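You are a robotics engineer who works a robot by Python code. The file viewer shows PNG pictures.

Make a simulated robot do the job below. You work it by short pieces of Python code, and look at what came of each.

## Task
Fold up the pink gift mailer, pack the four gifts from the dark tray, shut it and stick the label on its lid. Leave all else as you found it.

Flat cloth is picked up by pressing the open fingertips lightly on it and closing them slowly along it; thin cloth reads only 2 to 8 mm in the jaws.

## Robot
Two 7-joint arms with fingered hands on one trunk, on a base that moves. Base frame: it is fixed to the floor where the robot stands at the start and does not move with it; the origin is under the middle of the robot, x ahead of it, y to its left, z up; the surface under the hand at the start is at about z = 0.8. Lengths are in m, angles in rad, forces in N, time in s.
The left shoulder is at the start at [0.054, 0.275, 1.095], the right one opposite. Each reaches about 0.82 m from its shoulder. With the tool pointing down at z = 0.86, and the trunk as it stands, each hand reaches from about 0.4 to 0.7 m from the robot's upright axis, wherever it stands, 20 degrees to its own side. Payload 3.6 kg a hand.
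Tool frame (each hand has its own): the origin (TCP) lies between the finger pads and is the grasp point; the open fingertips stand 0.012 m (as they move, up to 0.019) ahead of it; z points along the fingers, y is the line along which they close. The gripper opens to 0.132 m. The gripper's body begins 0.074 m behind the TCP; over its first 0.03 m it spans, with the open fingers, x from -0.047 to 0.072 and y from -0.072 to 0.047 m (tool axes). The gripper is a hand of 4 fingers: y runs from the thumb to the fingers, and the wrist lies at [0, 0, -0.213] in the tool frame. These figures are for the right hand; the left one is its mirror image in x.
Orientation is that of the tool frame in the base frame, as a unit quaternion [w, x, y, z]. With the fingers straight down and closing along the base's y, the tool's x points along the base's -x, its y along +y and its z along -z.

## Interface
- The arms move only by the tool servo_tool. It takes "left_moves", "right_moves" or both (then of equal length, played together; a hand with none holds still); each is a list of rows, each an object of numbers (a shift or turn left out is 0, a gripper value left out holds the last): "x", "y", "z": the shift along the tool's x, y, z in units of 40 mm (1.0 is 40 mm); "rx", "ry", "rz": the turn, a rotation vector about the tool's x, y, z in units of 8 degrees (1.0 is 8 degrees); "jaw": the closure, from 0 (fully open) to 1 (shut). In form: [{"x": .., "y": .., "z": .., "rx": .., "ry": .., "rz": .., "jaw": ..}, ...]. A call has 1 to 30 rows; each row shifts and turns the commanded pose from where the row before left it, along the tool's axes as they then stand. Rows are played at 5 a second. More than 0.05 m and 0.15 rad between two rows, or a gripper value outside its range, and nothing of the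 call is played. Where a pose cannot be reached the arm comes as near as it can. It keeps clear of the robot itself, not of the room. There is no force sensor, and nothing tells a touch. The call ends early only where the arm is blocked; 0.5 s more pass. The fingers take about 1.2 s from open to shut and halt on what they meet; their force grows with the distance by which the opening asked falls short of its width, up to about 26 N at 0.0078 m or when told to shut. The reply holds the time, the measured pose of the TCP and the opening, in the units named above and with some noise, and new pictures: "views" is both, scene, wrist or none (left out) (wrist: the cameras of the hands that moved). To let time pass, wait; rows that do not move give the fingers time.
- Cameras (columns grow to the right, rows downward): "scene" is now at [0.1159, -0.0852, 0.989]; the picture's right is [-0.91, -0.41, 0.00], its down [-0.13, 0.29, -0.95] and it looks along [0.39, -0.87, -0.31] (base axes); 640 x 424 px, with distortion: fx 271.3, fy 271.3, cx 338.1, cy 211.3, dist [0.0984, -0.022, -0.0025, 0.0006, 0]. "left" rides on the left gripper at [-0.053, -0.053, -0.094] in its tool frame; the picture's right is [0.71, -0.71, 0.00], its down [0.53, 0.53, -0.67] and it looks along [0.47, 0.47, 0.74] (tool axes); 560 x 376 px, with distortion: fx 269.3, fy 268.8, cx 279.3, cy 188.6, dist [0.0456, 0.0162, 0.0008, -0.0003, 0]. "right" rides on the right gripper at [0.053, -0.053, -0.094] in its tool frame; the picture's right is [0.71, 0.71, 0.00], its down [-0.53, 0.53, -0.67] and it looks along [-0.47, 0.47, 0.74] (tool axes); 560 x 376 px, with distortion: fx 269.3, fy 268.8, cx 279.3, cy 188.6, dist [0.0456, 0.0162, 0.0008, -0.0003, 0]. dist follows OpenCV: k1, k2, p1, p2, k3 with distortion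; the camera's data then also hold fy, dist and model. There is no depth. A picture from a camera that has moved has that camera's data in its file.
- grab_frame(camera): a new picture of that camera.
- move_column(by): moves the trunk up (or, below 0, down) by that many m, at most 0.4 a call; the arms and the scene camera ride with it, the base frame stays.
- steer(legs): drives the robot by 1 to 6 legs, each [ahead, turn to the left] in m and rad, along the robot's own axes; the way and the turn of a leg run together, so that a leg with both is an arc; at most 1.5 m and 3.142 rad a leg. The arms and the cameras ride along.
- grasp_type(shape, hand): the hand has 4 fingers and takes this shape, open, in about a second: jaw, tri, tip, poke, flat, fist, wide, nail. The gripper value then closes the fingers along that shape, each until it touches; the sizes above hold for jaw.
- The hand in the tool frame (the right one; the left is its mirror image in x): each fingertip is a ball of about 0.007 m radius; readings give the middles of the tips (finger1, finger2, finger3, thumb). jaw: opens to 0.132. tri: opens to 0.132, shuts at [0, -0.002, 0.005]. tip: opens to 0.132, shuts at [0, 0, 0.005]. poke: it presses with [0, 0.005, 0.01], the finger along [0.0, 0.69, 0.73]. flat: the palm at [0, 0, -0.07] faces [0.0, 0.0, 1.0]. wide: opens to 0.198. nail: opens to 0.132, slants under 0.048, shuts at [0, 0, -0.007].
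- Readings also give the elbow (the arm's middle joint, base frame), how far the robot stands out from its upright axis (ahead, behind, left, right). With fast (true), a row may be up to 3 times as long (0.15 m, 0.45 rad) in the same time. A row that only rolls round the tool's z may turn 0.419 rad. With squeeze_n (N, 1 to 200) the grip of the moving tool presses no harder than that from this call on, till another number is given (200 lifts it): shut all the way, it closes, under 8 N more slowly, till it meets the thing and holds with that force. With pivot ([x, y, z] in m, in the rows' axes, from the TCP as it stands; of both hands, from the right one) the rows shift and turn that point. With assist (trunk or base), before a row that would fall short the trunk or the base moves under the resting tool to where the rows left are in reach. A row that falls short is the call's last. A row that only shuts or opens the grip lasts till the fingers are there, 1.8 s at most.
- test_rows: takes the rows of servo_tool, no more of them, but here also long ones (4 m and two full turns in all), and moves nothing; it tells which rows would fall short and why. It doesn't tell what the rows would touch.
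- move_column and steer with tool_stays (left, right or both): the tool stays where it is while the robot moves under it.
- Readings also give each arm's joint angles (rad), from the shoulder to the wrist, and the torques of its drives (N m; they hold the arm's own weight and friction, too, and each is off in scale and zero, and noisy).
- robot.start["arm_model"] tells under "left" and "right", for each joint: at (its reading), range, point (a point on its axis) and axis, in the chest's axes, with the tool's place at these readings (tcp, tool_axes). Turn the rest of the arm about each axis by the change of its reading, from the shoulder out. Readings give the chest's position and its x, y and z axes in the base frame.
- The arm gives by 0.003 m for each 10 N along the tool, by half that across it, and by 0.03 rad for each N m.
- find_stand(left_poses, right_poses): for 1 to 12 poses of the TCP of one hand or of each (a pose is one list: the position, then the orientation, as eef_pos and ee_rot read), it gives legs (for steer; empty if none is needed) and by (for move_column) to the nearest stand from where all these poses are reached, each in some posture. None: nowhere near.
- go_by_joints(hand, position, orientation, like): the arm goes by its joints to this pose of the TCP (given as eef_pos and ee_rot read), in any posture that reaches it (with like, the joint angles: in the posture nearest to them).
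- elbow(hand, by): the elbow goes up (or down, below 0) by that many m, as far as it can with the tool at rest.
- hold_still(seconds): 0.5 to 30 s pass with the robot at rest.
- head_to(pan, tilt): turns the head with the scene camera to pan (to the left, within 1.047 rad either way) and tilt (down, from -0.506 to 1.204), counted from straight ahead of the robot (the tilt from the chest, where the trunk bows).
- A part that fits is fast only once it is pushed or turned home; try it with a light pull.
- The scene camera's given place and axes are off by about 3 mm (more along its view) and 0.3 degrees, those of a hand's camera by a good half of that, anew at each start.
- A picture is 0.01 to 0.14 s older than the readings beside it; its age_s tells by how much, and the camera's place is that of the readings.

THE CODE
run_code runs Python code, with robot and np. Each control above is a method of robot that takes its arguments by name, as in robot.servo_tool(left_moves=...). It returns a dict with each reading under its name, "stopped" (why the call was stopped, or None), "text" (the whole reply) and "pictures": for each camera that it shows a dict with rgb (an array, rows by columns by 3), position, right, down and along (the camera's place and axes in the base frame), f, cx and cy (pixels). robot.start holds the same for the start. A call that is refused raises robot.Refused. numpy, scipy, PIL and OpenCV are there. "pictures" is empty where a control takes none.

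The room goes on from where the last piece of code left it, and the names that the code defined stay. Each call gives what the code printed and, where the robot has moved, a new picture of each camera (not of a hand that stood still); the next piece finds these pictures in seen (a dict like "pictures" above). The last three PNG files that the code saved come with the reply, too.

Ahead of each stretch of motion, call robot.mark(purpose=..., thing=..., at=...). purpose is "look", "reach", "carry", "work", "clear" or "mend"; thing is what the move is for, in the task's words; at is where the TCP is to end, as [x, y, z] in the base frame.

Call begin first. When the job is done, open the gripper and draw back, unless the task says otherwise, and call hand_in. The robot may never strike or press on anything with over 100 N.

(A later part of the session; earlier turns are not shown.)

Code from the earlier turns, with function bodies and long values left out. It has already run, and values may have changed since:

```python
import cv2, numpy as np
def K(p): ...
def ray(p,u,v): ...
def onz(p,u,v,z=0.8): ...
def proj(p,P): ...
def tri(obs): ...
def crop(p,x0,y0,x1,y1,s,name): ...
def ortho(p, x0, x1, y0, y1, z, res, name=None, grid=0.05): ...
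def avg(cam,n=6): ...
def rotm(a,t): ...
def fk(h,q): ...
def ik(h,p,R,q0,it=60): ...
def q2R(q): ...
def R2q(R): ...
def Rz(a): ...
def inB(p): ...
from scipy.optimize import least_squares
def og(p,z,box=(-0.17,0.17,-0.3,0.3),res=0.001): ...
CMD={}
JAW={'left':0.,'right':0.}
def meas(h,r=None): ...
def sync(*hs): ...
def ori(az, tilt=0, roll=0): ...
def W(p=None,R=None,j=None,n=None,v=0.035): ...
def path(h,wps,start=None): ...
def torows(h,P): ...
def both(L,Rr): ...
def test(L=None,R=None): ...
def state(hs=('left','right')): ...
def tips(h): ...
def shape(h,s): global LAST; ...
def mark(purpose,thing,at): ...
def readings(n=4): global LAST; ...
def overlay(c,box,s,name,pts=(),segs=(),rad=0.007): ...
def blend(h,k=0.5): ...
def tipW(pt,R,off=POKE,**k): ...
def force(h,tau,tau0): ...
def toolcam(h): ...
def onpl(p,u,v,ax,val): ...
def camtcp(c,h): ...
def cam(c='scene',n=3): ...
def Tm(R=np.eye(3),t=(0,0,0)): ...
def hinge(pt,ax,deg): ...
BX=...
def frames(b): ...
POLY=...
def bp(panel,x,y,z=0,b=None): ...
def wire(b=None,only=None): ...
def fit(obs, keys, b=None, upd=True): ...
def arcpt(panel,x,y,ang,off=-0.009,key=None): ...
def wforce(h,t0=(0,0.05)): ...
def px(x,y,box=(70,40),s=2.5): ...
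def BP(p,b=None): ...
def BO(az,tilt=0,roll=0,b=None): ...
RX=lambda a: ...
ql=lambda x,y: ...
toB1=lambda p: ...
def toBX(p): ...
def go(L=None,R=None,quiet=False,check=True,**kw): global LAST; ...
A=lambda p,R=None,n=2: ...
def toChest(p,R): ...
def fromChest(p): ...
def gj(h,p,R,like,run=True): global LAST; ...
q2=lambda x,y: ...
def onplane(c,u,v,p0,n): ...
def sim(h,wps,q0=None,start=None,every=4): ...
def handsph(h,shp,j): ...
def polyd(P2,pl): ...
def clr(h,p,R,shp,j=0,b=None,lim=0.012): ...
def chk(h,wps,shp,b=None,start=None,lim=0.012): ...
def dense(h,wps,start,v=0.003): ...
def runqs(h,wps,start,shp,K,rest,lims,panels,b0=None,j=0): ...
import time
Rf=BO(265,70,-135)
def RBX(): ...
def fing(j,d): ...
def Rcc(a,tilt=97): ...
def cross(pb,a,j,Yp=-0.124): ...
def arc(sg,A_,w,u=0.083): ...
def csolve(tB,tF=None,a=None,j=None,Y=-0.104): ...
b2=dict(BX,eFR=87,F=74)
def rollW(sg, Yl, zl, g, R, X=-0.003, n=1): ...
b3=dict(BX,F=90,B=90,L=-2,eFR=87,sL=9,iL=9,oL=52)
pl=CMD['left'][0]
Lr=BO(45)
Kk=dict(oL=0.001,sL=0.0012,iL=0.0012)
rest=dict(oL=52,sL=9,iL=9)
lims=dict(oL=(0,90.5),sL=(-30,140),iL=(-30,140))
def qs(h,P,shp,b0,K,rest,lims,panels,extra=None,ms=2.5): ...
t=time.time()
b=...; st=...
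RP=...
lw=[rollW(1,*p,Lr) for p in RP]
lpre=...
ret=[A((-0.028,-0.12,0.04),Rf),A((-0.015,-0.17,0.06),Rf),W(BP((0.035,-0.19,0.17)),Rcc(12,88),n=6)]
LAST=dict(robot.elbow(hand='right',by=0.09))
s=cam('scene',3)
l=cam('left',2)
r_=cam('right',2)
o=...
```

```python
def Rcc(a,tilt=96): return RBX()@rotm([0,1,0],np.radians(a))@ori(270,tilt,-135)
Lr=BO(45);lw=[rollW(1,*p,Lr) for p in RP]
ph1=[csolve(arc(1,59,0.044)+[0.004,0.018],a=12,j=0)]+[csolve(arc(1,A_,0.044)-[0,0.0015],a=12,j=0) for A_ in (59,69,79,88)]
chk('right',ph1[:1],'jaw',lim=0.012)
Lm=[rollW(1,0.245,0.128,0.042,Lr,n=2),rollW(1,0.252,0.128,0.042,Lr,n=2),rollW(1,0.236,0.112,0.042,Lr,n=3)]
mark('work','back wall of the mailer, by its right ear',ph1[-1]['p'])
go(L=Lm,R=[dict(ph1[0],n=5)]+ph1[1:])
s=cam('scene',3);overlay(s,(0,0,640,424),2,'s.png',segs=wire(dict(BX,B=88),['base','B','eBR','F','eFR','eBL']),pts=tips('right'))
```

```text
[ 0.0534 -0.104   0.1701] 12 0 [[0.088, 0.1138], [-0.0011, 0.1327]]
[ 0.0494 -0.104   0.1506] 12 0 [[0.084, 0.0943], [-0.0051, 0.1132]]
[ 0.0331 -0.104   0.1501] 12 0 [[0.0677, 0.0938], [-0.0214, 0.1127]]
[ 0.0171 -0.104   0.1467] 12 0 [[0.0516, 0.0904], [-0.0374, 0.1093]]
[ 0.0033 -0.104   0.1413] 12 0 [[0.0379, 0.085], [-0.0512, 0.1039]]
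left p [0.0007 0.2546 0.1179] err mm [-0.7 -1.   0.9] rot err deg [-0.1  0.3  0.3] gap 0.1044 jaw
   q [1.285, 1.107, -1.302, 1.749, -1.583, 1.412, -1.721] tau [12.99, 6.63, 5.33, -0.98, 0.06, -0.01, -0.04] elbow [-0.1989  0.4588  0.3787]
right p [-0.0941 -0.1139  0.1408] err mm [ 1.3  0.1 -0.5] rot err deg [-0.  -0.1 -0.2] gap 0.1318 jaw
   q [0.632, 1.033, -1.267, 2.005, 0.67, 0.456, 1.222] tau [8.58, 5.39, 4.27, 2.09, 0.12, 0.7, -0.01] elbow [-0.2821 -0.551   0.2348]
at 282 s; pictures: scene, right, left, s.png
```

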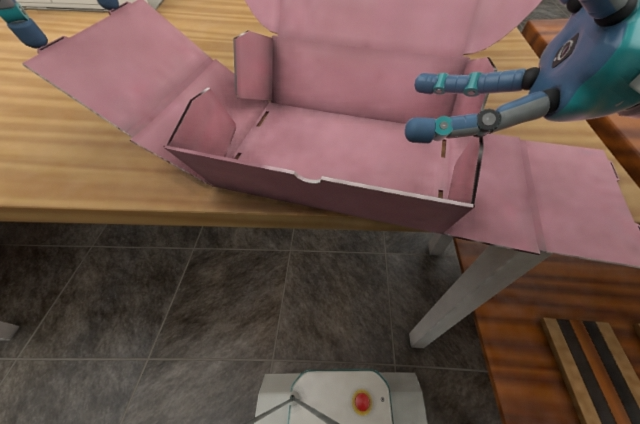

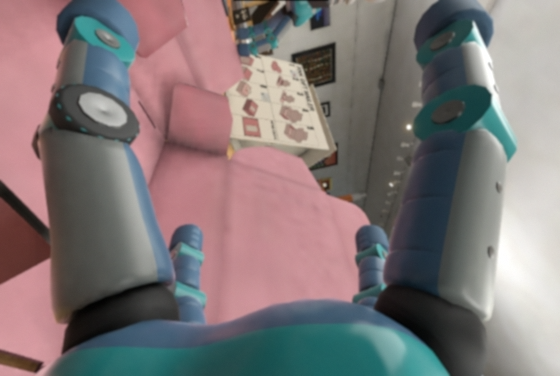

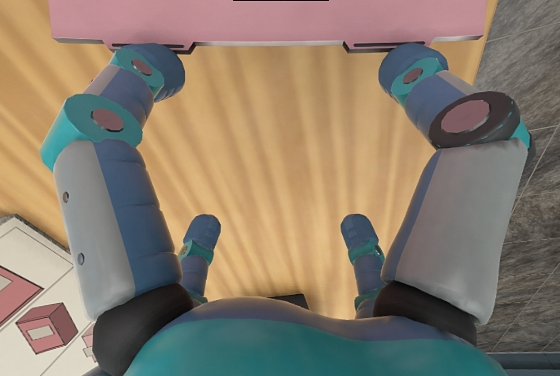

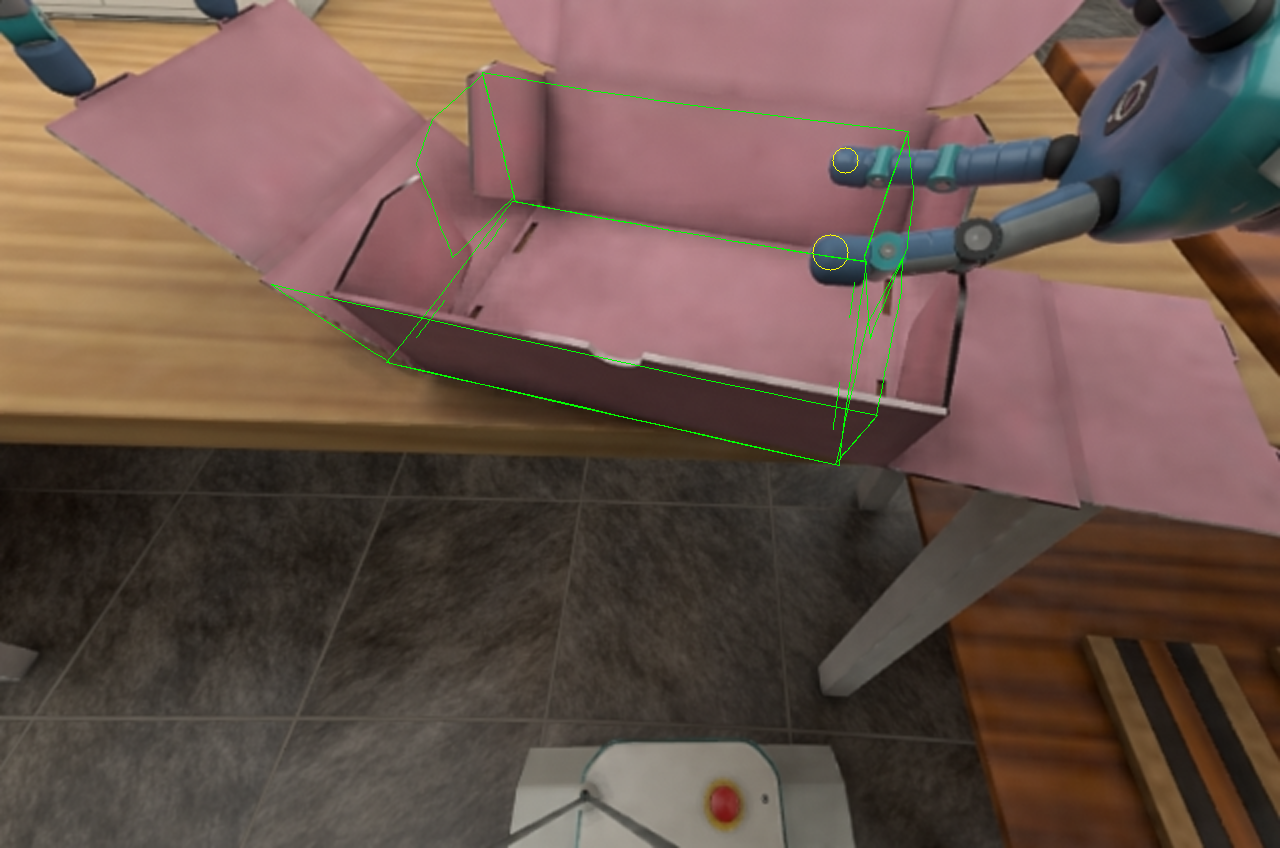

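```python
l=cam('left',2);r_=cam('right',2)
o=[(s,*q2(334,294),'F',-0.157,0.121),(s,*q2(945,411),'F',-0.157,-0.121),(s,*q2(497,63),'eBL',0.153,0.173),(s,*q2(470,77),'eBL',0.14,0.196),(s,*q2(475,193),'eBL',0.083,0.196),
(s,*q2(418,177),'eFL',-0.14,0.196),(s,*q2(382,200),'eFL',-0.153,0.173),(s,*q2(432,120),'oL',0.081,0.201),(s,*q2(260,281),'oL',-0.081,0.201),
(s,*q2(890,280),'base',0.058,-0.118),(s,*q2(887,315),'base',0.026,-0.118),(s,*q2(882,380),'base',-0.026,-0.118),(s,*q2(1208,300),'iR',0.074,-0.285),(s,*q2(1078,506),'oR',-0.081,-0.201),
(s,*q2(535,223),'base',0.058,0.118),(s,*q2(516,252),'base',0.026,0.118),(s,*q2(480,306),'base',-0.026,0.118),
(s,*q2(977,115),'eBR',0.153,-0.173),(s,*q2(936,118),'B',0.157,-0.121),(s,*q2(548,74),'B',0.157,0.121),
(s,*q2(47,129),'iL',-0.074,0.285),(l,50,39,'iL',0.074,0.285),(l,482,37,'iL',-0.074,0.285),(s,*q2(963,275),'eFR',-0.153,-0.173)]
BX.update(sL=4,iL=4)
fit(o,['x','y','th','F','B','eFL','eBL','oL','iL','eFR','eBR'])
overlay(s,(0,0,640,424),2,'s.png',segs=wire(),pts=list(tips('right'))+list(tips('left')))
overlay(r_,(0,0,560,376),2,'r.png',segs=wire(),pts=tips('right'))
print([np.round(toBX(t),3) for t in tips('left')],toBX(bp('iL',0,0.285)),[np.round(toBX(t),3) for t in tips('right')])
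print(clr('right',*meas('right'),'jaw',0,lim=0.03),clr('left',*meas('left'),'jaw',JAW['left'],lim=0.03))
```

```text
{'x': -0.0715, 'y': -0.0343, 'th': -14.6, 'F': 71.3, 'B': 58.7, 'eFL': 90.1, 'eBL': 85.1, 'oL': 35.6, 'iL': 2.7, 'eFR': 89.0, 'eBR': 80.9} res [-2.8 -1.5  1.3  0.5 -0.7 -3.4  0.2 -0.7  0.2  1.3  0.  -2.9  0.4 -4.1  0.1 -0.5  1.7 -0.2 -0.6 -0.1 -0.4  0.1 -0.1  0.4 -2.9  1.5 -2.7  0.1 -0.  -0.1 -0.1
 -0.1  0.  -0.5  0.1 -1.5  1.8 -1.6 -2.  -2.5 -2.3 -0.8  3.3 -1.6 -0.8 -5.9 -0.1  6.1]
[array([0.038, 0.256, 0.112]), array([0.039, 0.339, 0.112]), array([-0.044,  0.34 ,  0.113]), array([-0.045,  0.256,  0.113])] [-0.      0.2488  0.1037] [array([-0.041, -0.081,  0.201]), array([ 0.061, -0.085,  0.181]), array([ 0.039, -0.073,  0.081]), array([-0.062, -0.071,  0.102])]
{'eFR': ('th', 8), 'eBR': ('f3', 9)} {'iL': ('f1tip', 3)}
at 282 s; pictures: s.png, r.png
```

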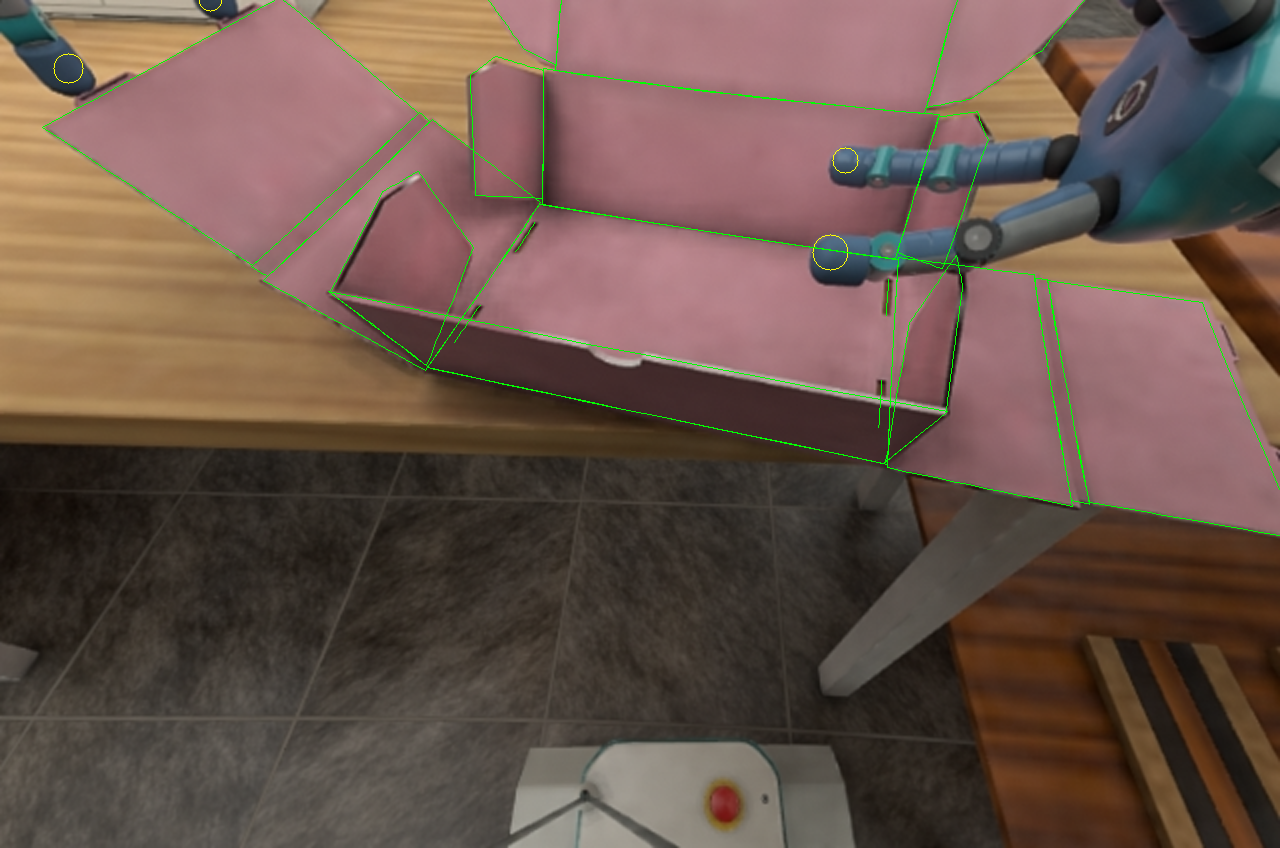

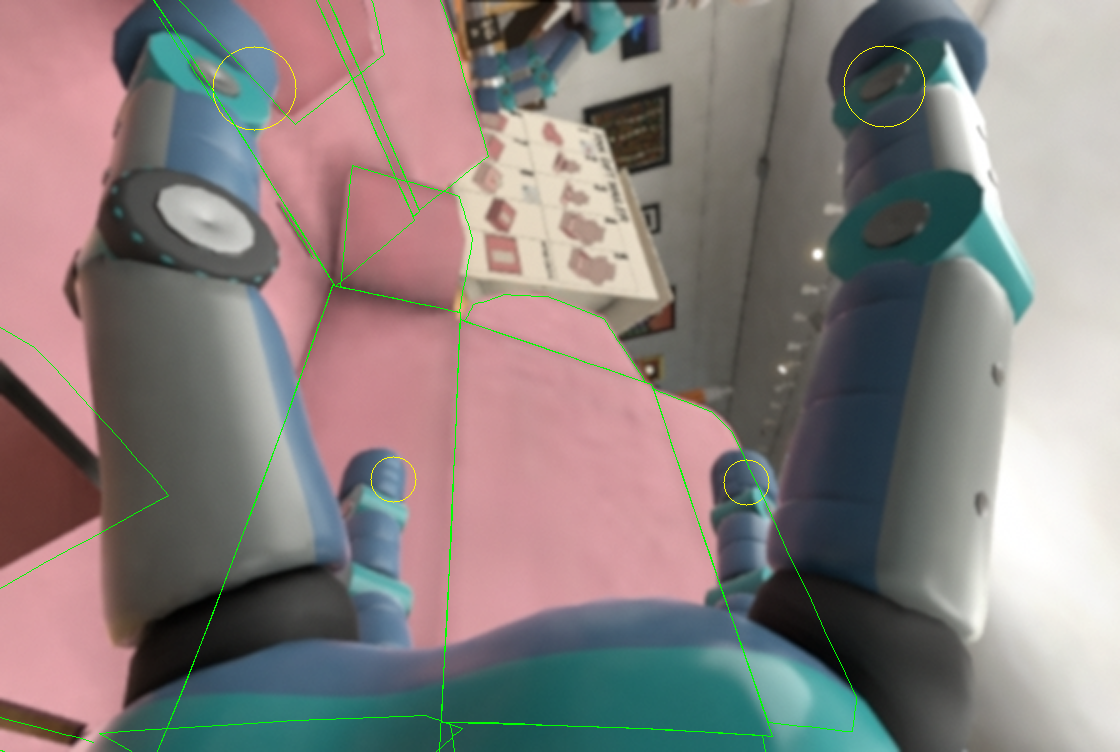

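```python
Lr=BO(45)
ph1=[csolve(np.array([0.096,0.116]),a=14,j=0)]+[csolve(arc(1,A_,w,0.0805),a=14,j=0) for A_,w in ((59,0.032),(70,0.038),(80,0.042),(89,0.045))]
up=csolve(np.array([0.036,0.118]),a=14,j=0)
chk('right',[up,ph1[0]],'jaw',lim=0.008)
st=(ph1[0]['p'],ph1[0]['R'],0)
runqs('right',ph1[1:],st,'jaw',dict(B=0.002,F=0.0025),dict(B=58.7,F=71),dict(B=(20,92),F=(20,92)),['eBR','eFR','B','F','L','dR'])
mark('mend','back wall of the mailer, by its right ear',ph1[-1]['p'])
go(L=[rollW(1,0.28,0.112,0.042,Lr,n=2),rollW(1,0.28,0.104,0.042,Lr,n=3)],R=[dict(up,n=3),dict(ph1[0],n=3),dict(ph1[1],n=3)]+ph1[2:])
s=cam('scene',3);overlay(s,(0,0,640,424),2,'s.png',segs=wire(dict(BX,B=88),['base','B','eBR','F','eFR','eBL']),pts=tips('right'))
```

```text
[ 0.0634 -0.104   0.1735] 14 0 [[0.096, 0.116], [0.0076, 0.138]]
[ 0.0604 -0.104   0.145 ] 14 0 [[0.093, 0.0875], [0.0047, 0.1095]]
[ 0.0382 -0.104   0.1481] 14 0 [[0.0708, 0.0906], [-0.0175, 0.1127]]
[ 0.019  -0.104   0.1461] 14 0 [[0.0516, 0.0886], [-0.0368, 0.1106]]
[ 0.0028 -0.104   0.1408] 14 0 [[0.0354, 0.0833], [-0.053, 0.1053]]
[ 0.0034 -0.104   0.1755] 14 0 [[0.036, 0.118], [-0.0524, 0.14]]
[ 0.06  -0.104  0.145] {'B': 66, 'F': 71} {'B': ('f3tip', 7), 'L': ('f3tip', 7), 'eBR': ('f3', -1)}
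[ 0.038 -0.104  0.148] {'B': 76, 'F': 71} {'eBR': ('f3', 0)}
[ 0.019 -0.104  0.146] {'B': 84, 'F': 71} {'eBR': ('f3', -1)}
[ 0.003 -0.104  0.141] {'B': 92, 'F': 71} {'eFR': ('th', 7), 'eBR': ('f3', -1)}
left p [0.0065 0.2777 0.1083] err mm [-0.1 -0.4 -0.7] rot err deg [-0.3 -0.   0. ] gap 0.1045 jaw
   q [1.251, 1.134, -1.306, 1.714, -1.592, 1.384, -1.773] tau [12.76, 7.08, 5.54, -1.07, 0.08, -0.01, -0.07] elbow [-0.2041  0.4684  0.3782]
right p [-0.0943 -0.1357  0.1406] err mm [ 0.7 -0.1 -0.2] rot err deg [-0.3 -0.2 -0.1] gap 0.1315 jaw
   q [0.672, 1.096, -1.328, 1.99, 0.653, 0.539, 1.293] tau [8.27, 6.51, 4.4, 2.07, 0.23, 0.43, 0.01] elbow [-0.2825 -0.5625  0.2544]
at 285 s; pictures: scene, right, left, s.png
```

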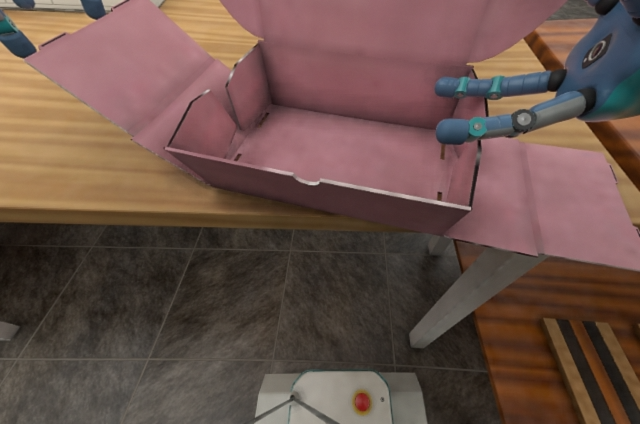

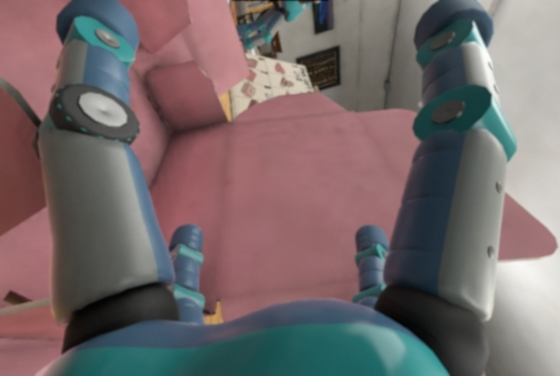

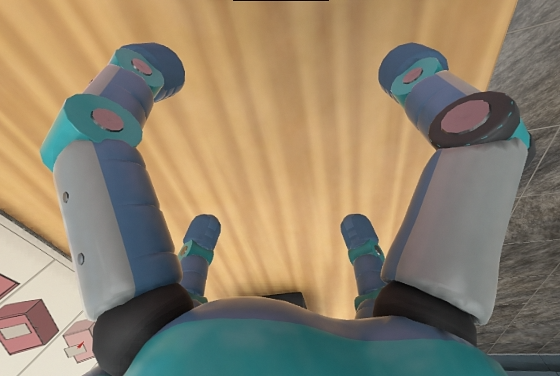

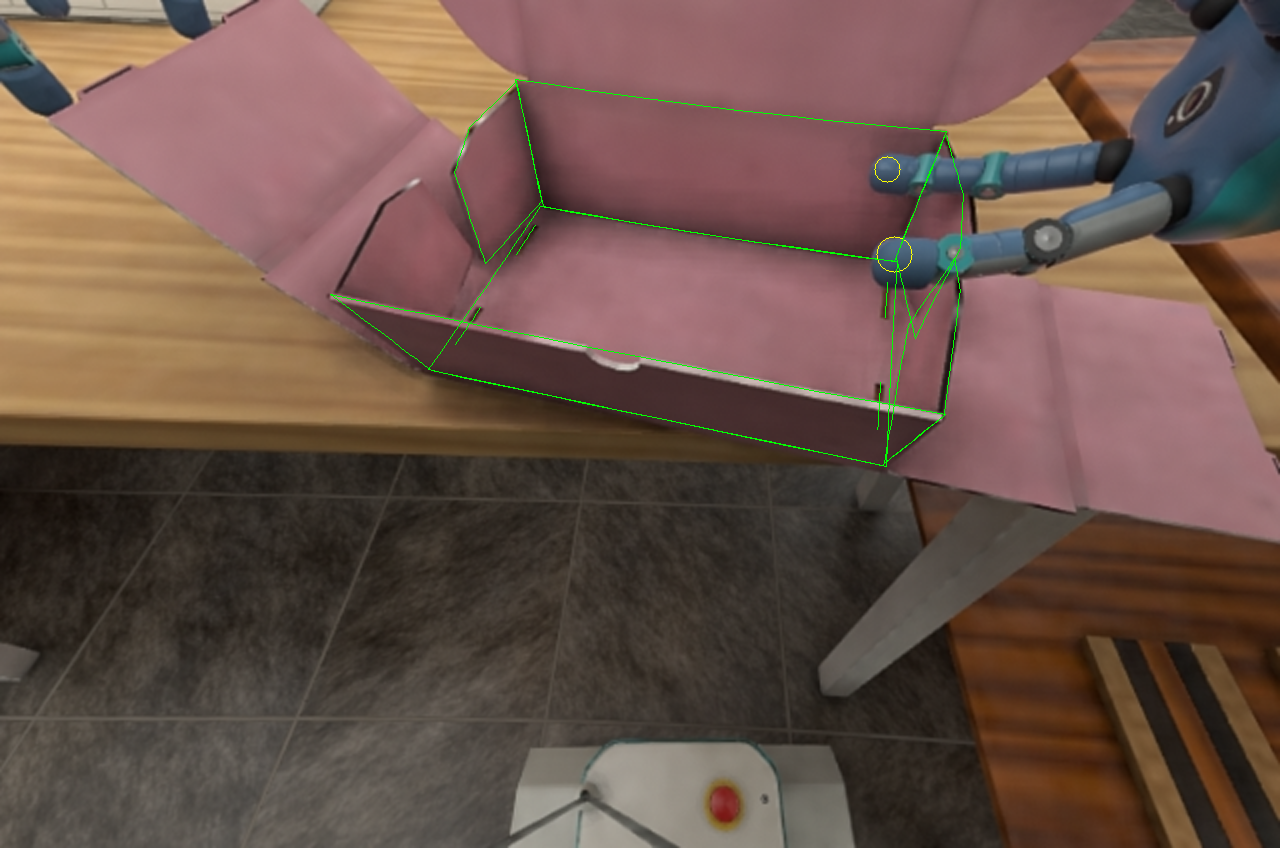

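```python
r_=cam('right',2)
crop(s,420,50,560,250,5,'a.png')
o=[(s,*q2(332,297),'F',-0.157,0.121),(s,*q2(941,416),'F',-0.157,-0.121),(s,*q2(457,170),'eBL',0.14,0.196),(s,*q2(471,127),'eBL',0.153,0.173),
(s,*q2(418,181),'eFL',-0.14,0.196),(s,*q2(382,204),'eFL',-0.153,0.173),(s,*q2(432,118),'oL',0.081,0.201),(s,*q2(262,280),'oL',-0.081,0.201),
(s,*q2(887,318),'base',0.026,-0.118),(s,*q2(880,384),'base',-0.026,-0.118),(s,*q2(1206,304),'iR',0.074,-0.285),(s,*q2(1074,510),'oR',-0.081,-0.201),
(s,*q2(535,227),'base',0.058,0.118),(s,*q2(516,256),'base',0.026,0.118),(s,*q2(479,309),'base',-0.026,0.118),
(s,*q2(947,133),'B',0.157,-0.121),(s,*q2(519,80),'B',0.157,0.121),(s,*q2(50,122),'iL',-0.074,0.285),(s,*q2(973,200),'eBR',0.153,-0.173),(s,*q2(959,285),'eFR',-0.153,-0.173)]
BX.update(B=88,L=-2,T=0)
fit(o,['x','y','th','F','B','eFL','eBL','oL','iL','eFR','eBR'])
overlay(r_,(0,0,560,376),2,'r.png',segs=wire(),pts=tips('right'))
print([np.round(toBX(t),3) for t in tips('right')],toBX(bp('iL',0,0.285)),wforce('right'),LAST['right_joint torques'])
print(clr('right',*meas('right'),'jaw',0,lim=0.03))
```

```text
{'x': -0.0726, 'y': -0.0345, 'th': -14.5, 'F': 71.4, 'B': 87.6, 'eFL': 89.3, 'eBL': 85.9, 'oL': 38.5, 'iL': 1.5, 'eFR': 90.1, 'eBR': 76.8} res [-0.7 -0.5  3.   0.3 -0.4  1.3  0.2  0.1 -0.1 -2.5  0.7 -3.6  1.3  0.2  1.8  0.5 -0.6  0.3  0.7  0.2 -2.6  1.2 -1.2 -0.   0.3 -0.4  0.2 -0.4  0.9 -0.2  0.3
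 -0.4 -1.4 -0.  -3.9  0.1 -0.  -2.8 -0.1  3.5]
[array([-0.033, -0.102,  0.202]), array([ 0.068, -0.104,  0.179]), array([ 0.042, -0.093,  0.08 ]), array([-0.057, -0.093,  0.104])] [0.     0.2447 0.1087] [-1.4337  0.6464 -2.2677] [8.27, 6.51, 4.4, 2.07, 0.23, 0.43, 0.01]
{'L': ('f2tip', 15), 'eFR': ('th', 7), 'eBR': ('f3', -3), 'dR': ('f2', 16)}
at 285 s; pictures: a.png, r.png
```

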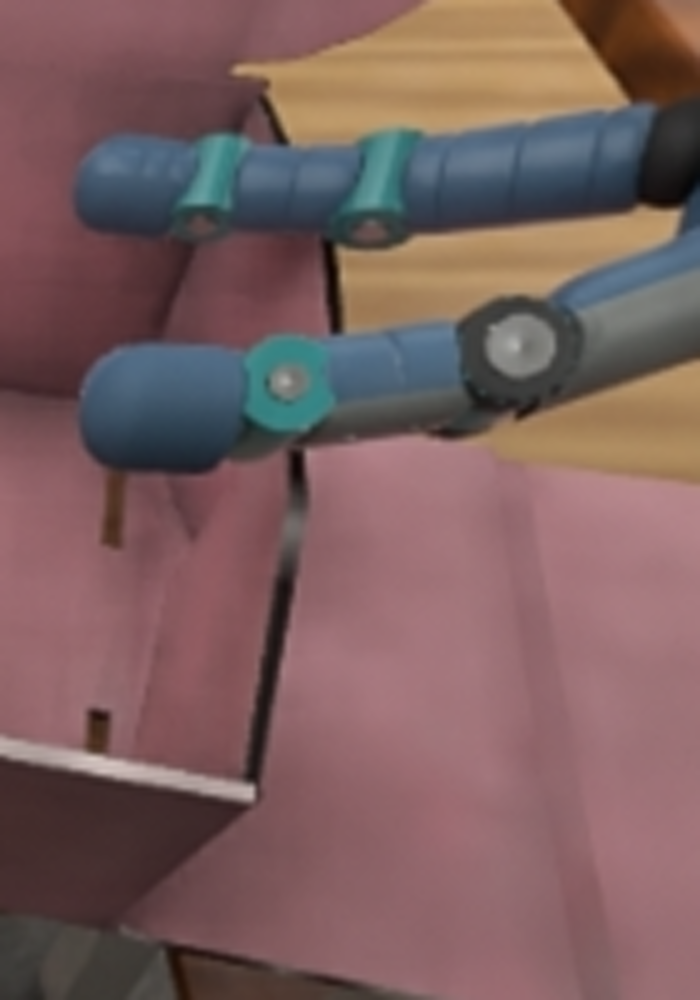

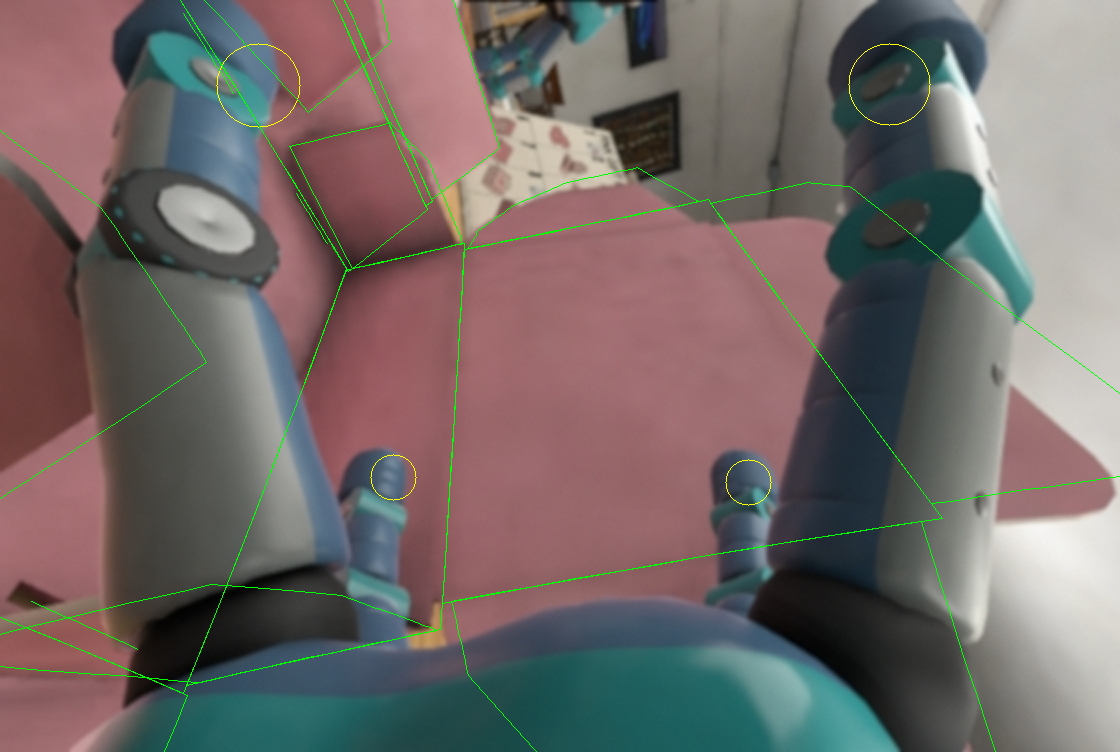

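```python
BX.update(L=-8)
Lr=BO(45)
tB=np.array([0.0335,0.0825])
ph2=[csolve(tB,np.array([-0.0555,0.0955]),Y=-0.103),csolve(tB,arc(-1,77,0.044,0.0805),Y=-0.102),csolve(tB,arc(-1,84,0.044,0.080),Y=-0.101),csolve(tB-[0,0.001],arc(-1,90,0.044,0.0795),Y=-0.100)]
mark('work','front wall of the mailer, by its right ear',ph2[-1]['p'])
go(L=[rollW(1,0.266,0.085,0.042,Lr,n=4)],R=[dict(w,n=3) for w in ph2])
s=cam('scene',3);overlay(s,(0,0,640,424),2,'s.png',segs=wire(dict(BX,B=90,F=90),['base','B','eBR','F','eFR','eBL','eFL']),pts=tips('right'))
print(wforce('right'),LAST['right_fingertips'])
```

```text
[-0.0041 -0.103   0.1359] 8.3 0.01 [[0.0335, 0.0825], [-0.0555, 0.0955]]
[-0.0062 -0.102   0.1328] 5.1 0.04 [[0.0335, 0.0825], [-0.0542, 0.0903]]
[-0.0031 -0.101   0.1255] 2.7 0.26 [[0.0335, 0.0825], [-0.0436, 0.0862]]
[-0.0007 -0.1     0.1185] -0.0 0.44 [[0.0335, 0.0815], [-0.035, 0.0815]]
left p [0.0034 0.2643 0.0906] err mm [ 1.6 -0.2  0.6] rot err deg [-0.3 -0.  -0. ] gap 0.1045 jaw
   q [1.232, 1.096, -1.319, 1.723, -1.627, 1.361, -1.73] tau [12.94, 6.81, 5.87, -0.8, 0.07, -0.04, -0.03] elbow [-0.199   0.4607  0.3677]
right p [-0.0987 -0.13    0.1177] err mm [-0.3  1.1 -0.8] rot err deg [ 0.1 -0.1  0.1] gap 0.0689 jaw
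   q [0.632, 1.04, -1.316, 1.909, 0.534, 0.583, 1.127] tau [8.12, 5.96, 3.62, 1.42, 0.0, 0.26, -0.11] elbow [-0.2858 -0.5538  0.234 ]
[ 0.3473  0.0124 -0.923 ] [[0.0413, -0.0002, 0.005], [0.0, 0.0414, 0.0044], [-0.0406, -0.0001, 0.0066], [0.0, -0.0419, 0.0052]]
at 289 s; pictures: scene, right, left, s.png
```

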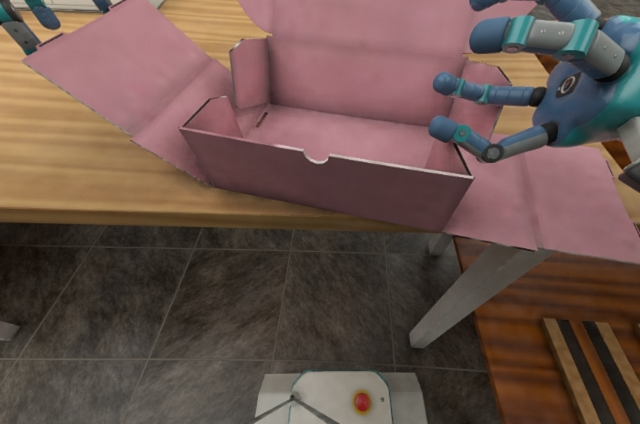

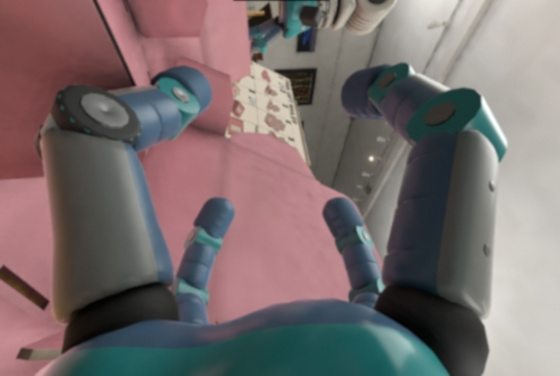

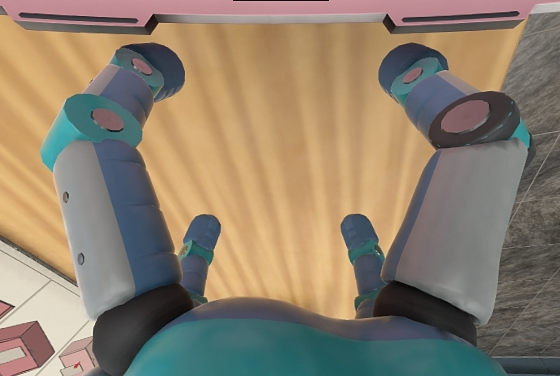

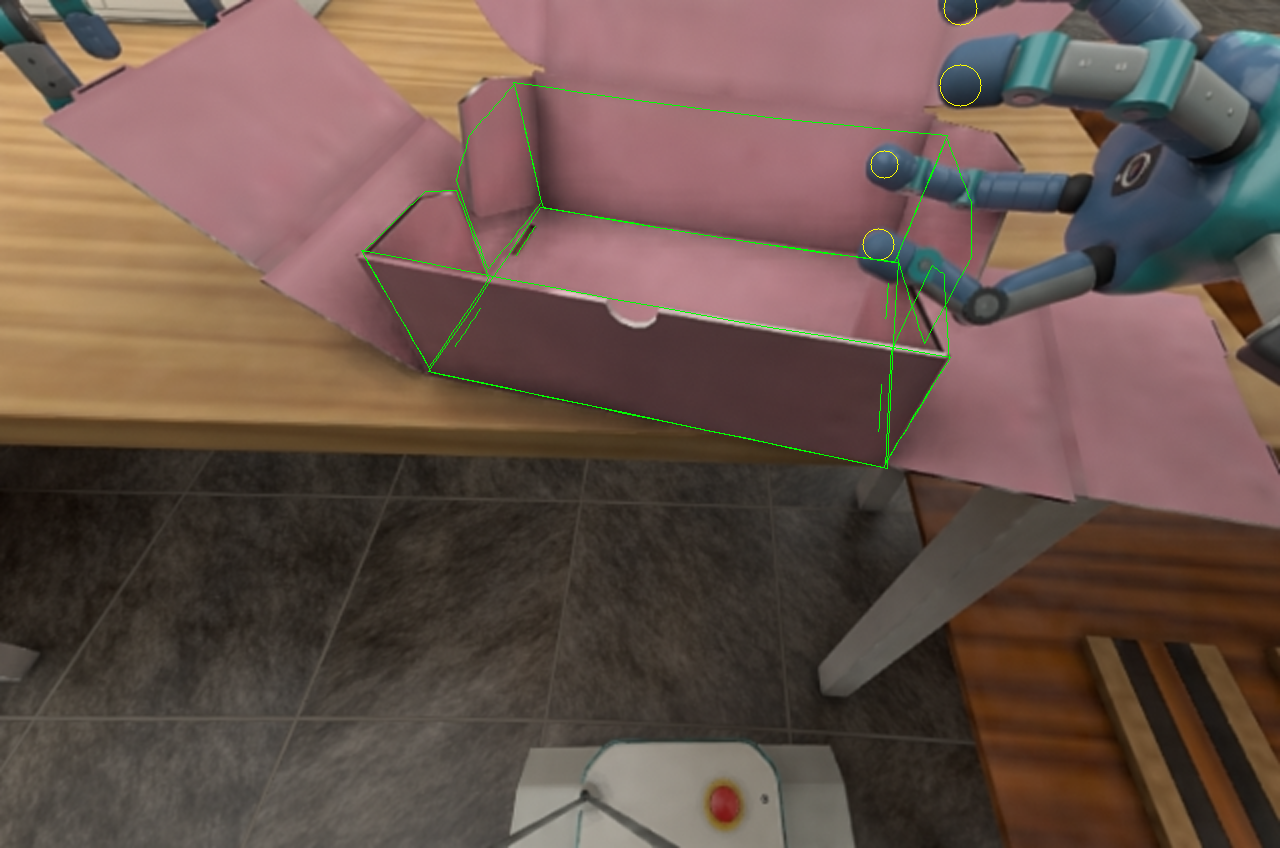

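```python
r_=cam('right',2);l=cam('left',2)
crop(s,410,40,560,250,5,'a.png')
o=[(s,*q2(360,257),'F',-0.157,0.121),(s,*q2(946,356),'F',-0.157,-0.121),(s,*q2(460,102),'eBL',0.14,0.196),(s,*q2(484,79),'eBL',0.153,0.173),(s,*q2(477,216),'eBL',0.083,0.196),
(s,*q2(457,194),'eFL',-0.14,0.196),(s,*q2(423,196),'eFL',-0.153,0.173),(s,*q2(429,117),'oL',0.081,0.201),(s,*q2(260,280),'oL',-0.081,0.201),
(s,*q2(1201,295),'iR',0.074,-0.285),(s,*q2(1073,500),'oR',-0.081,-0.201),(s,*q2(531,226),'base',0.058,0.118),(s,*q2(513,254),'base',0.026,0.118),
(s,*q2(936,121),'B',0.157,-0.121),(s,*q2(537,77),'B',0.157,0.121),(s,*q2(45,122),'iL',-0.074,0.285),(s,*q2(995,132),'eBR',0.153,-0.173),(s,*q2(1020,167),'eBR',0.14,-0.196)]
BX.update(B=65,F=90,eBR=60,L=-9)
fit(o,['x','y','th','F','B','eFL','eBL','oL','iL','eBR'])
def fingp(j,d,n=14):
    d=np.array([d[0],d[1],0.]);K=np.array([0.037,-0.073]);t=np.array([0.073-0.066*j-0.006*4*j*(1-j)*0.5,0.005]);c=t-K;L_=np.linalg.norm(c)
    nn=np.array([c[1],-c[0]])/L_;M=K+c*0.49+nn*np.sqrt(max(0.0433**2-(L_/2)**2,0))
    Q=[K+(M-K)*f*2 if f<0.5 else M+(t-M)*(f-0.5)*2 for f in np.linspace(0,1,n)]
    return np.array([q[0]*d+[0,0,q[1]] for q in Q])
def handsph(h,shp,j):
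    m=1 if h=='right' else -1;S=[]
    dirs={'f1':(m,0),'f2':(0,1),'f3':(-m,0),'th':(0,-1)}
    for k,d in dirs.items():
        if shp=='jaw': Q=fingp(j,d,15)
        else:
            d=np.array([d[0],d[1],0.]);K=0.037*d+[0,0,-0.073]
            t={'f1':0.018*d+[0,0,0.013],'f3':0.018*d+[0,0,0.013],'f2':np.array([0,0.025,0.014]),'th':np.array([0,0.019,-0.004])}[k];Q=np.linspace(K,t,15)
        for i,q in enumerate(Q): S.append((k+('tip' if i==14 else ''),q,0.0075 if i>=12 else 0.0065 if i>7 else 0.008))
    for z in np.linspace(-0.085,-0.22,8):
        for a in np.linspace(0,2*np.pi,12,endpoint=False): S.append(('body',np.array([0.033*np.cos(a),0.033*np.sin(a),z]),0.012))
    S.append(('body',np.array([0,0,-0.09]),0.02))
    for r,z,rad in [(0.055,-0.11,0.008),(0.07,-0.11,0.008),(0.078,-0.1,0.016),(0.09,-0.108,0.016)]: S.append(('cam',np.array([m*r*0.707,-r*0.707,z]),rad))
    return [x[0] for x in S],np.array([x[1] for x in S]),np.array([x[2] for x in S])
def fsegs(h,j=None):
    p,R=meas(h);j=JAW[h] if j is None else j;S=[]
    for d in [(1,0),(0,1),(-1,0),(0,-1)]:
        Q=p+fingp(j,d,3)@R.T;S+=[(Q[0],Q[1]),(Q[1],Q[2])]
    return S
overlay(s,(0,0,640,424),2,'s.png',segs=wire()+fsegs('right'),pts=tips('right'))
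print(clr('right',*meas('right'),'jaw',JAW['right'],lim=0.03),JAW)
```

```text
{'x': -0.0716, 'y': -0.0338, 'th': -13.6, 'F': 88.6, 'B': 66.1, 'eFL': 91.6, 'eBL': 85.3, 'oL': 40.1, 'iL': -0.3, 'eBR': 66.4} res [-1.1 -0.9  2.9 -0.1  0.7  0.   0.1 -2.4 -1.1  1.4 -0.1 -1.5  0.6 -1.5  0.7 -0.1  1.8  0.9 -3.6  2.2 -0.8  1.   0.7  0.4  0.4  1.   0.6 -2.9 -2.3 -2.9 -5.4
  0.1  1.2 -0.7 -0.6  0.1]
{'F': ('th', 28), 'eFR': ('th', -6), 'eBR': ('f3', -2)} {'left': 0.20609789023026165, 'right': np.float64(0.4429576482999464)}
at 289 s; pictures: a.png, s.png
```

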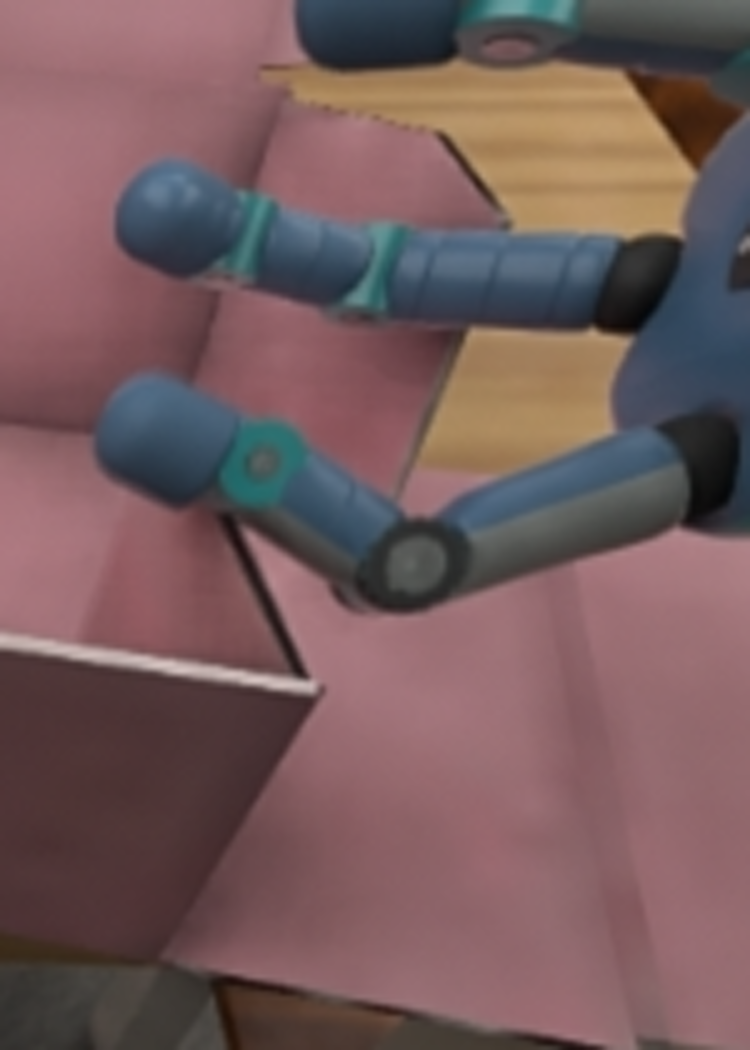

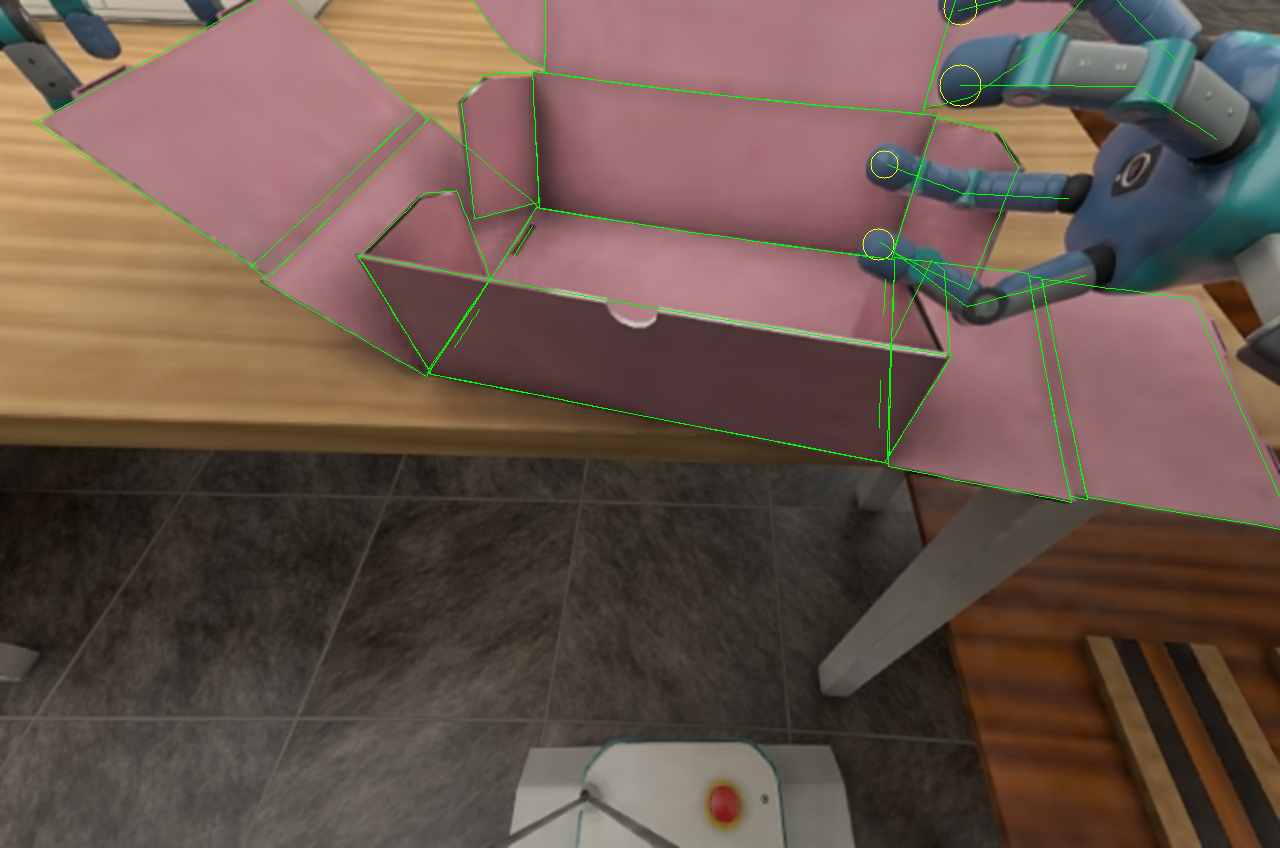

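```python
def cross(pb,a,j,YB=-0.128,YF=-0.121,tilt=95):
    R=RBX().T@Rcc(a,tilt);out=[]
    for d,Yp in [((-1,0),YB),((0,-1),YF)]:
        P=pb+fingp(j,d,41)@R.T;out.append([np.interp(Yp,P[:,1],P[:,0]),np.interp(Yp,P[:,1],P[:,2])])
    return np.array(out)
def csolve(tB,zF=None,a=None,j=0.1,YB=-0.128,back=0.02,tilt=95):
    Y=YB+back-0.005-0.004
    def res(v):
        c=cross(np.array([v[0],Y,v[1]]),v[2]*100 if a is None else a,j,YB,tilt=tilt)
        return np.r_[c[0]-tB,(c[1][1]-zF) if zF is not None else v[2]]
    v=least_squares(res,[0,0.13,0]).x;aa=v[2]*100 if a is None else a
    pb=np.array([v[0],Y,v[1]]);R=RBX().T@Rcc(aa,tilt);f=pb+fingp(j,(-1,0),3)@R.T
    print(np.round(pb,4),round(aa,1),np.round(cross(pb,aa,j,YB,tilt=tilt),4).tolist(),'tipY',round(f[2,1],3),'slope',round(np.degrees(np.arctan2(f[2,2]-f[1,2],f[2,1]-f[1,1])),1))
    return W(BP(pb),Rcc(aa,tilt),j=j,n=2)
pc,Rcur=CMD['right']
w1=csolve(np.array([0.088,0.118]),a=14,YB=-0.131)
mv=[W(pc+[0,0,0.02],n=2),W(pc+[0.004,-0.006,0.046],Rcc(7,95),j=0.3,n=2),dict(w1,n=4)]
chk('right',mv,'jaw',b=dict(BX,eBR=75),lim=0.006)
mark('mend','back wall of the mailer, by its right ear',w1['p'])
go(R=mv)
s=cam('scene',3);overlay(s,(0,0,640,424),2,'s.png',segs=wire()+fsegs('right'),pts=tips('right'))
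```

```text
[ 0.0553 -0.12    0.174 ] 14 [[0.088, 0.118], [-0.0002, 0.1404]] tipY -0.111 slope 1.7
right 0 [-0.003 -0.101  0.128] {'eFR': ('th', 2), 'eBR': ('f3', -6)}
right 1 [-0.003 -0.101  0.138] {'eBR': ('f3', 0)}
right p [-0.0463 -0.1609  0.1724] err mm [-0.3  2.5 -1.6] rot err deg [ 0.2 -0.2  0.1] gap 0.1183 jaw
   q [0.848, 1.159, -1.384, 1.883, 0.602, 0.641, 1.522] tau [10.51, 7.01, 5.4, 1.36, 0.4, 0.52, -0.04] elbow [-0.2615 -0.5631  0.2957]
at 291 s; pictures: scene, right, s.png
```

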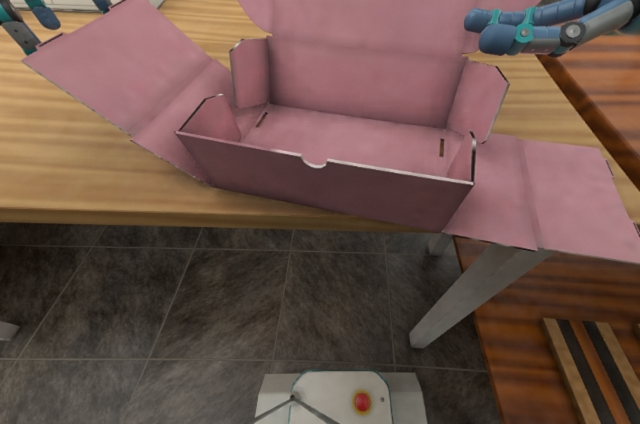

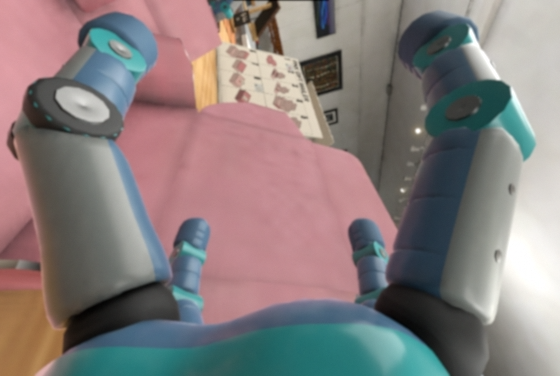

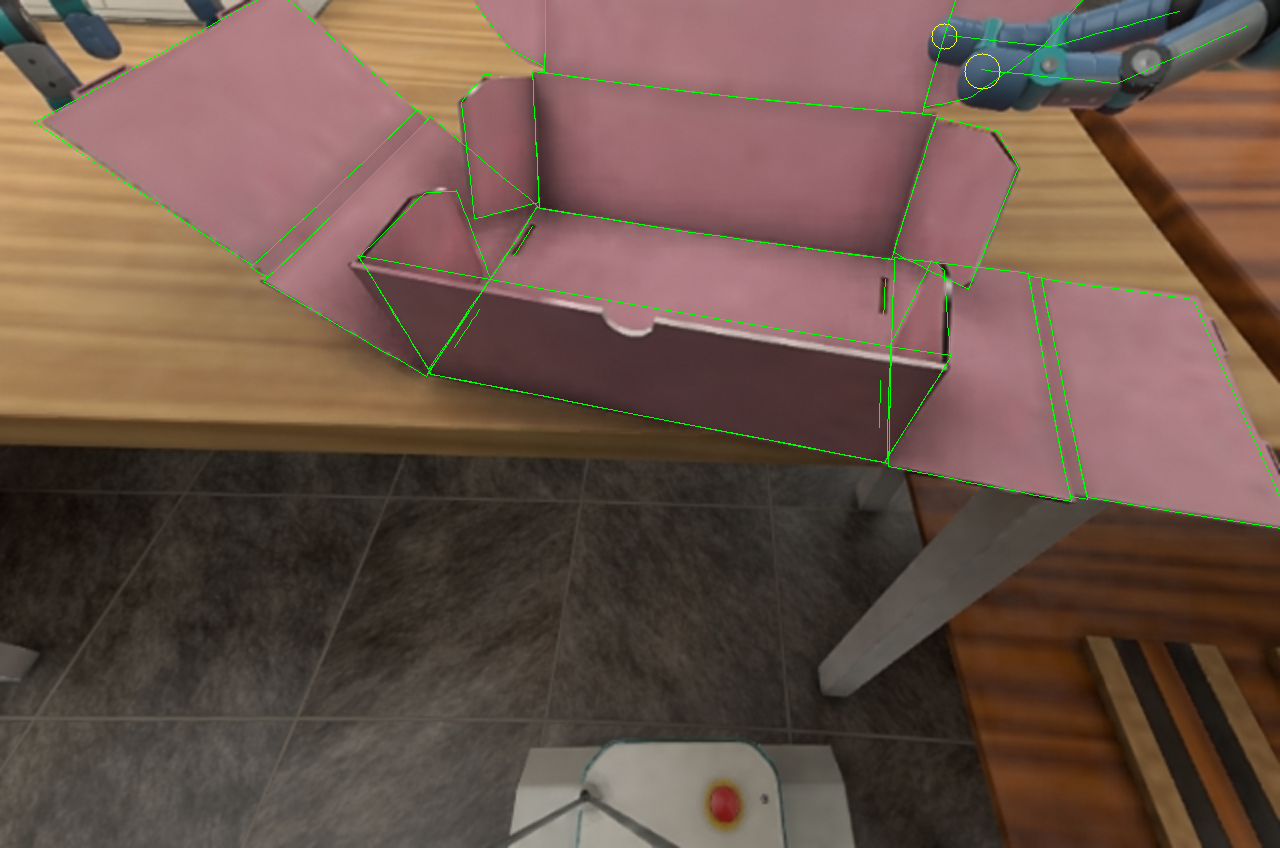

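```python
fit([(s,*q2(353,265),'F',-0.157,0.121),(s,*q2(945,367),'F',-0.157,-0.121),(s,*q2(947,289),'eFR',-0.153,-0.173),(s,*q2(943,266),'eFR',-0.14,-0.196)],['F','eFR'])
ph=[csolve(np.array([0.086,0.104]),a=14,YB=-0.135),csolve(arc(1,67,0.031,0.0795),a=14,YB=-0.135),csolve(arc(1,76,0.036,0.0795),a=12,YB=-0.131),csolve(arc(1,84,0.040,0.0795),a=9,YB=-0.127),
csolve(np.array([0.037,0.0815]),zF=0.09,YB=-0.124),csolve(np.array([0.039,0.0808]),zF=0.083,YB=-0.123)]
go(R=[dict(w,n=3 if i else 2) for i,w in enumerate(ph)])
s=cam('scene',3);overlay(s,(0,0,640,424),2,'s.png',segs=wire(dict(BX,B=90,eBR=85,F=88))+fsegs('right'),pts=tips('right'))
print(wforce('right'),LAST['right_fingertips'])
```

```text
{'F': 84.6, 'eFR': 88.3} res [-1.  -0.7  3.4 -0.1  2.7 -8.1 -0.5 -3.9]
[ 0.0533 -0.124   0.16  ] 14 [[0.086, 0.104], [-0.0024, 0.1266]] tipY -0.115 slope 1.7
[ 0.0488 -0.124   0.1433] 14 [[0.0815, 0.0873], [-0.0068, 0.1099]] tipY -0.115 slope 1.7
[ 0.0287 -0.12    0.1427] 12 [[0.0633, 0.0878], [-0.0256, 0.1072]] tipY -0.111 slope 1.8
[ 0.0101 -0.116   0.1382] 9 [[0.0475, 0.0852], [-0.0422, 0.0997]] tipY -0.107 slope 2.0
[-0.0038 -0.113   0.1319] 5.3 [[0.037, 0.0815], [-0.0533, 0.09]] tipY -0.104 slope 2.2
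[-0.0052 -0.112   0.1283] 1.3 [[0.039, 0.0808], [-0.0516, 0.083]] tipY -0.103 slope 2.4
right p [-0.1029 -0.1394  0.1303] err mm [0.  2.1 2. ] rot err deg [ 0.2 -0.4 -0.1] gap 0.1191 jaw
   q [0.646, 1.096, -1.316, 1.96, 0.525, 0.574, 1.178] tau [6.21, 6.19, 2.0, 0.36, 0.02, -0.61, 0.0] elbow [-0.2861 -0.5615  0.2518]
[-1.3228  0.0567  2.8078] [[0.0662, -0.0007, 0.0054], [-0.0003, 0.0659, 0.0055], [-0.066, 0.0002, 0.0045], [-0.0002, -0.0625, 0.0059]]
at 295 s; pictures: scene, right, s.png
```

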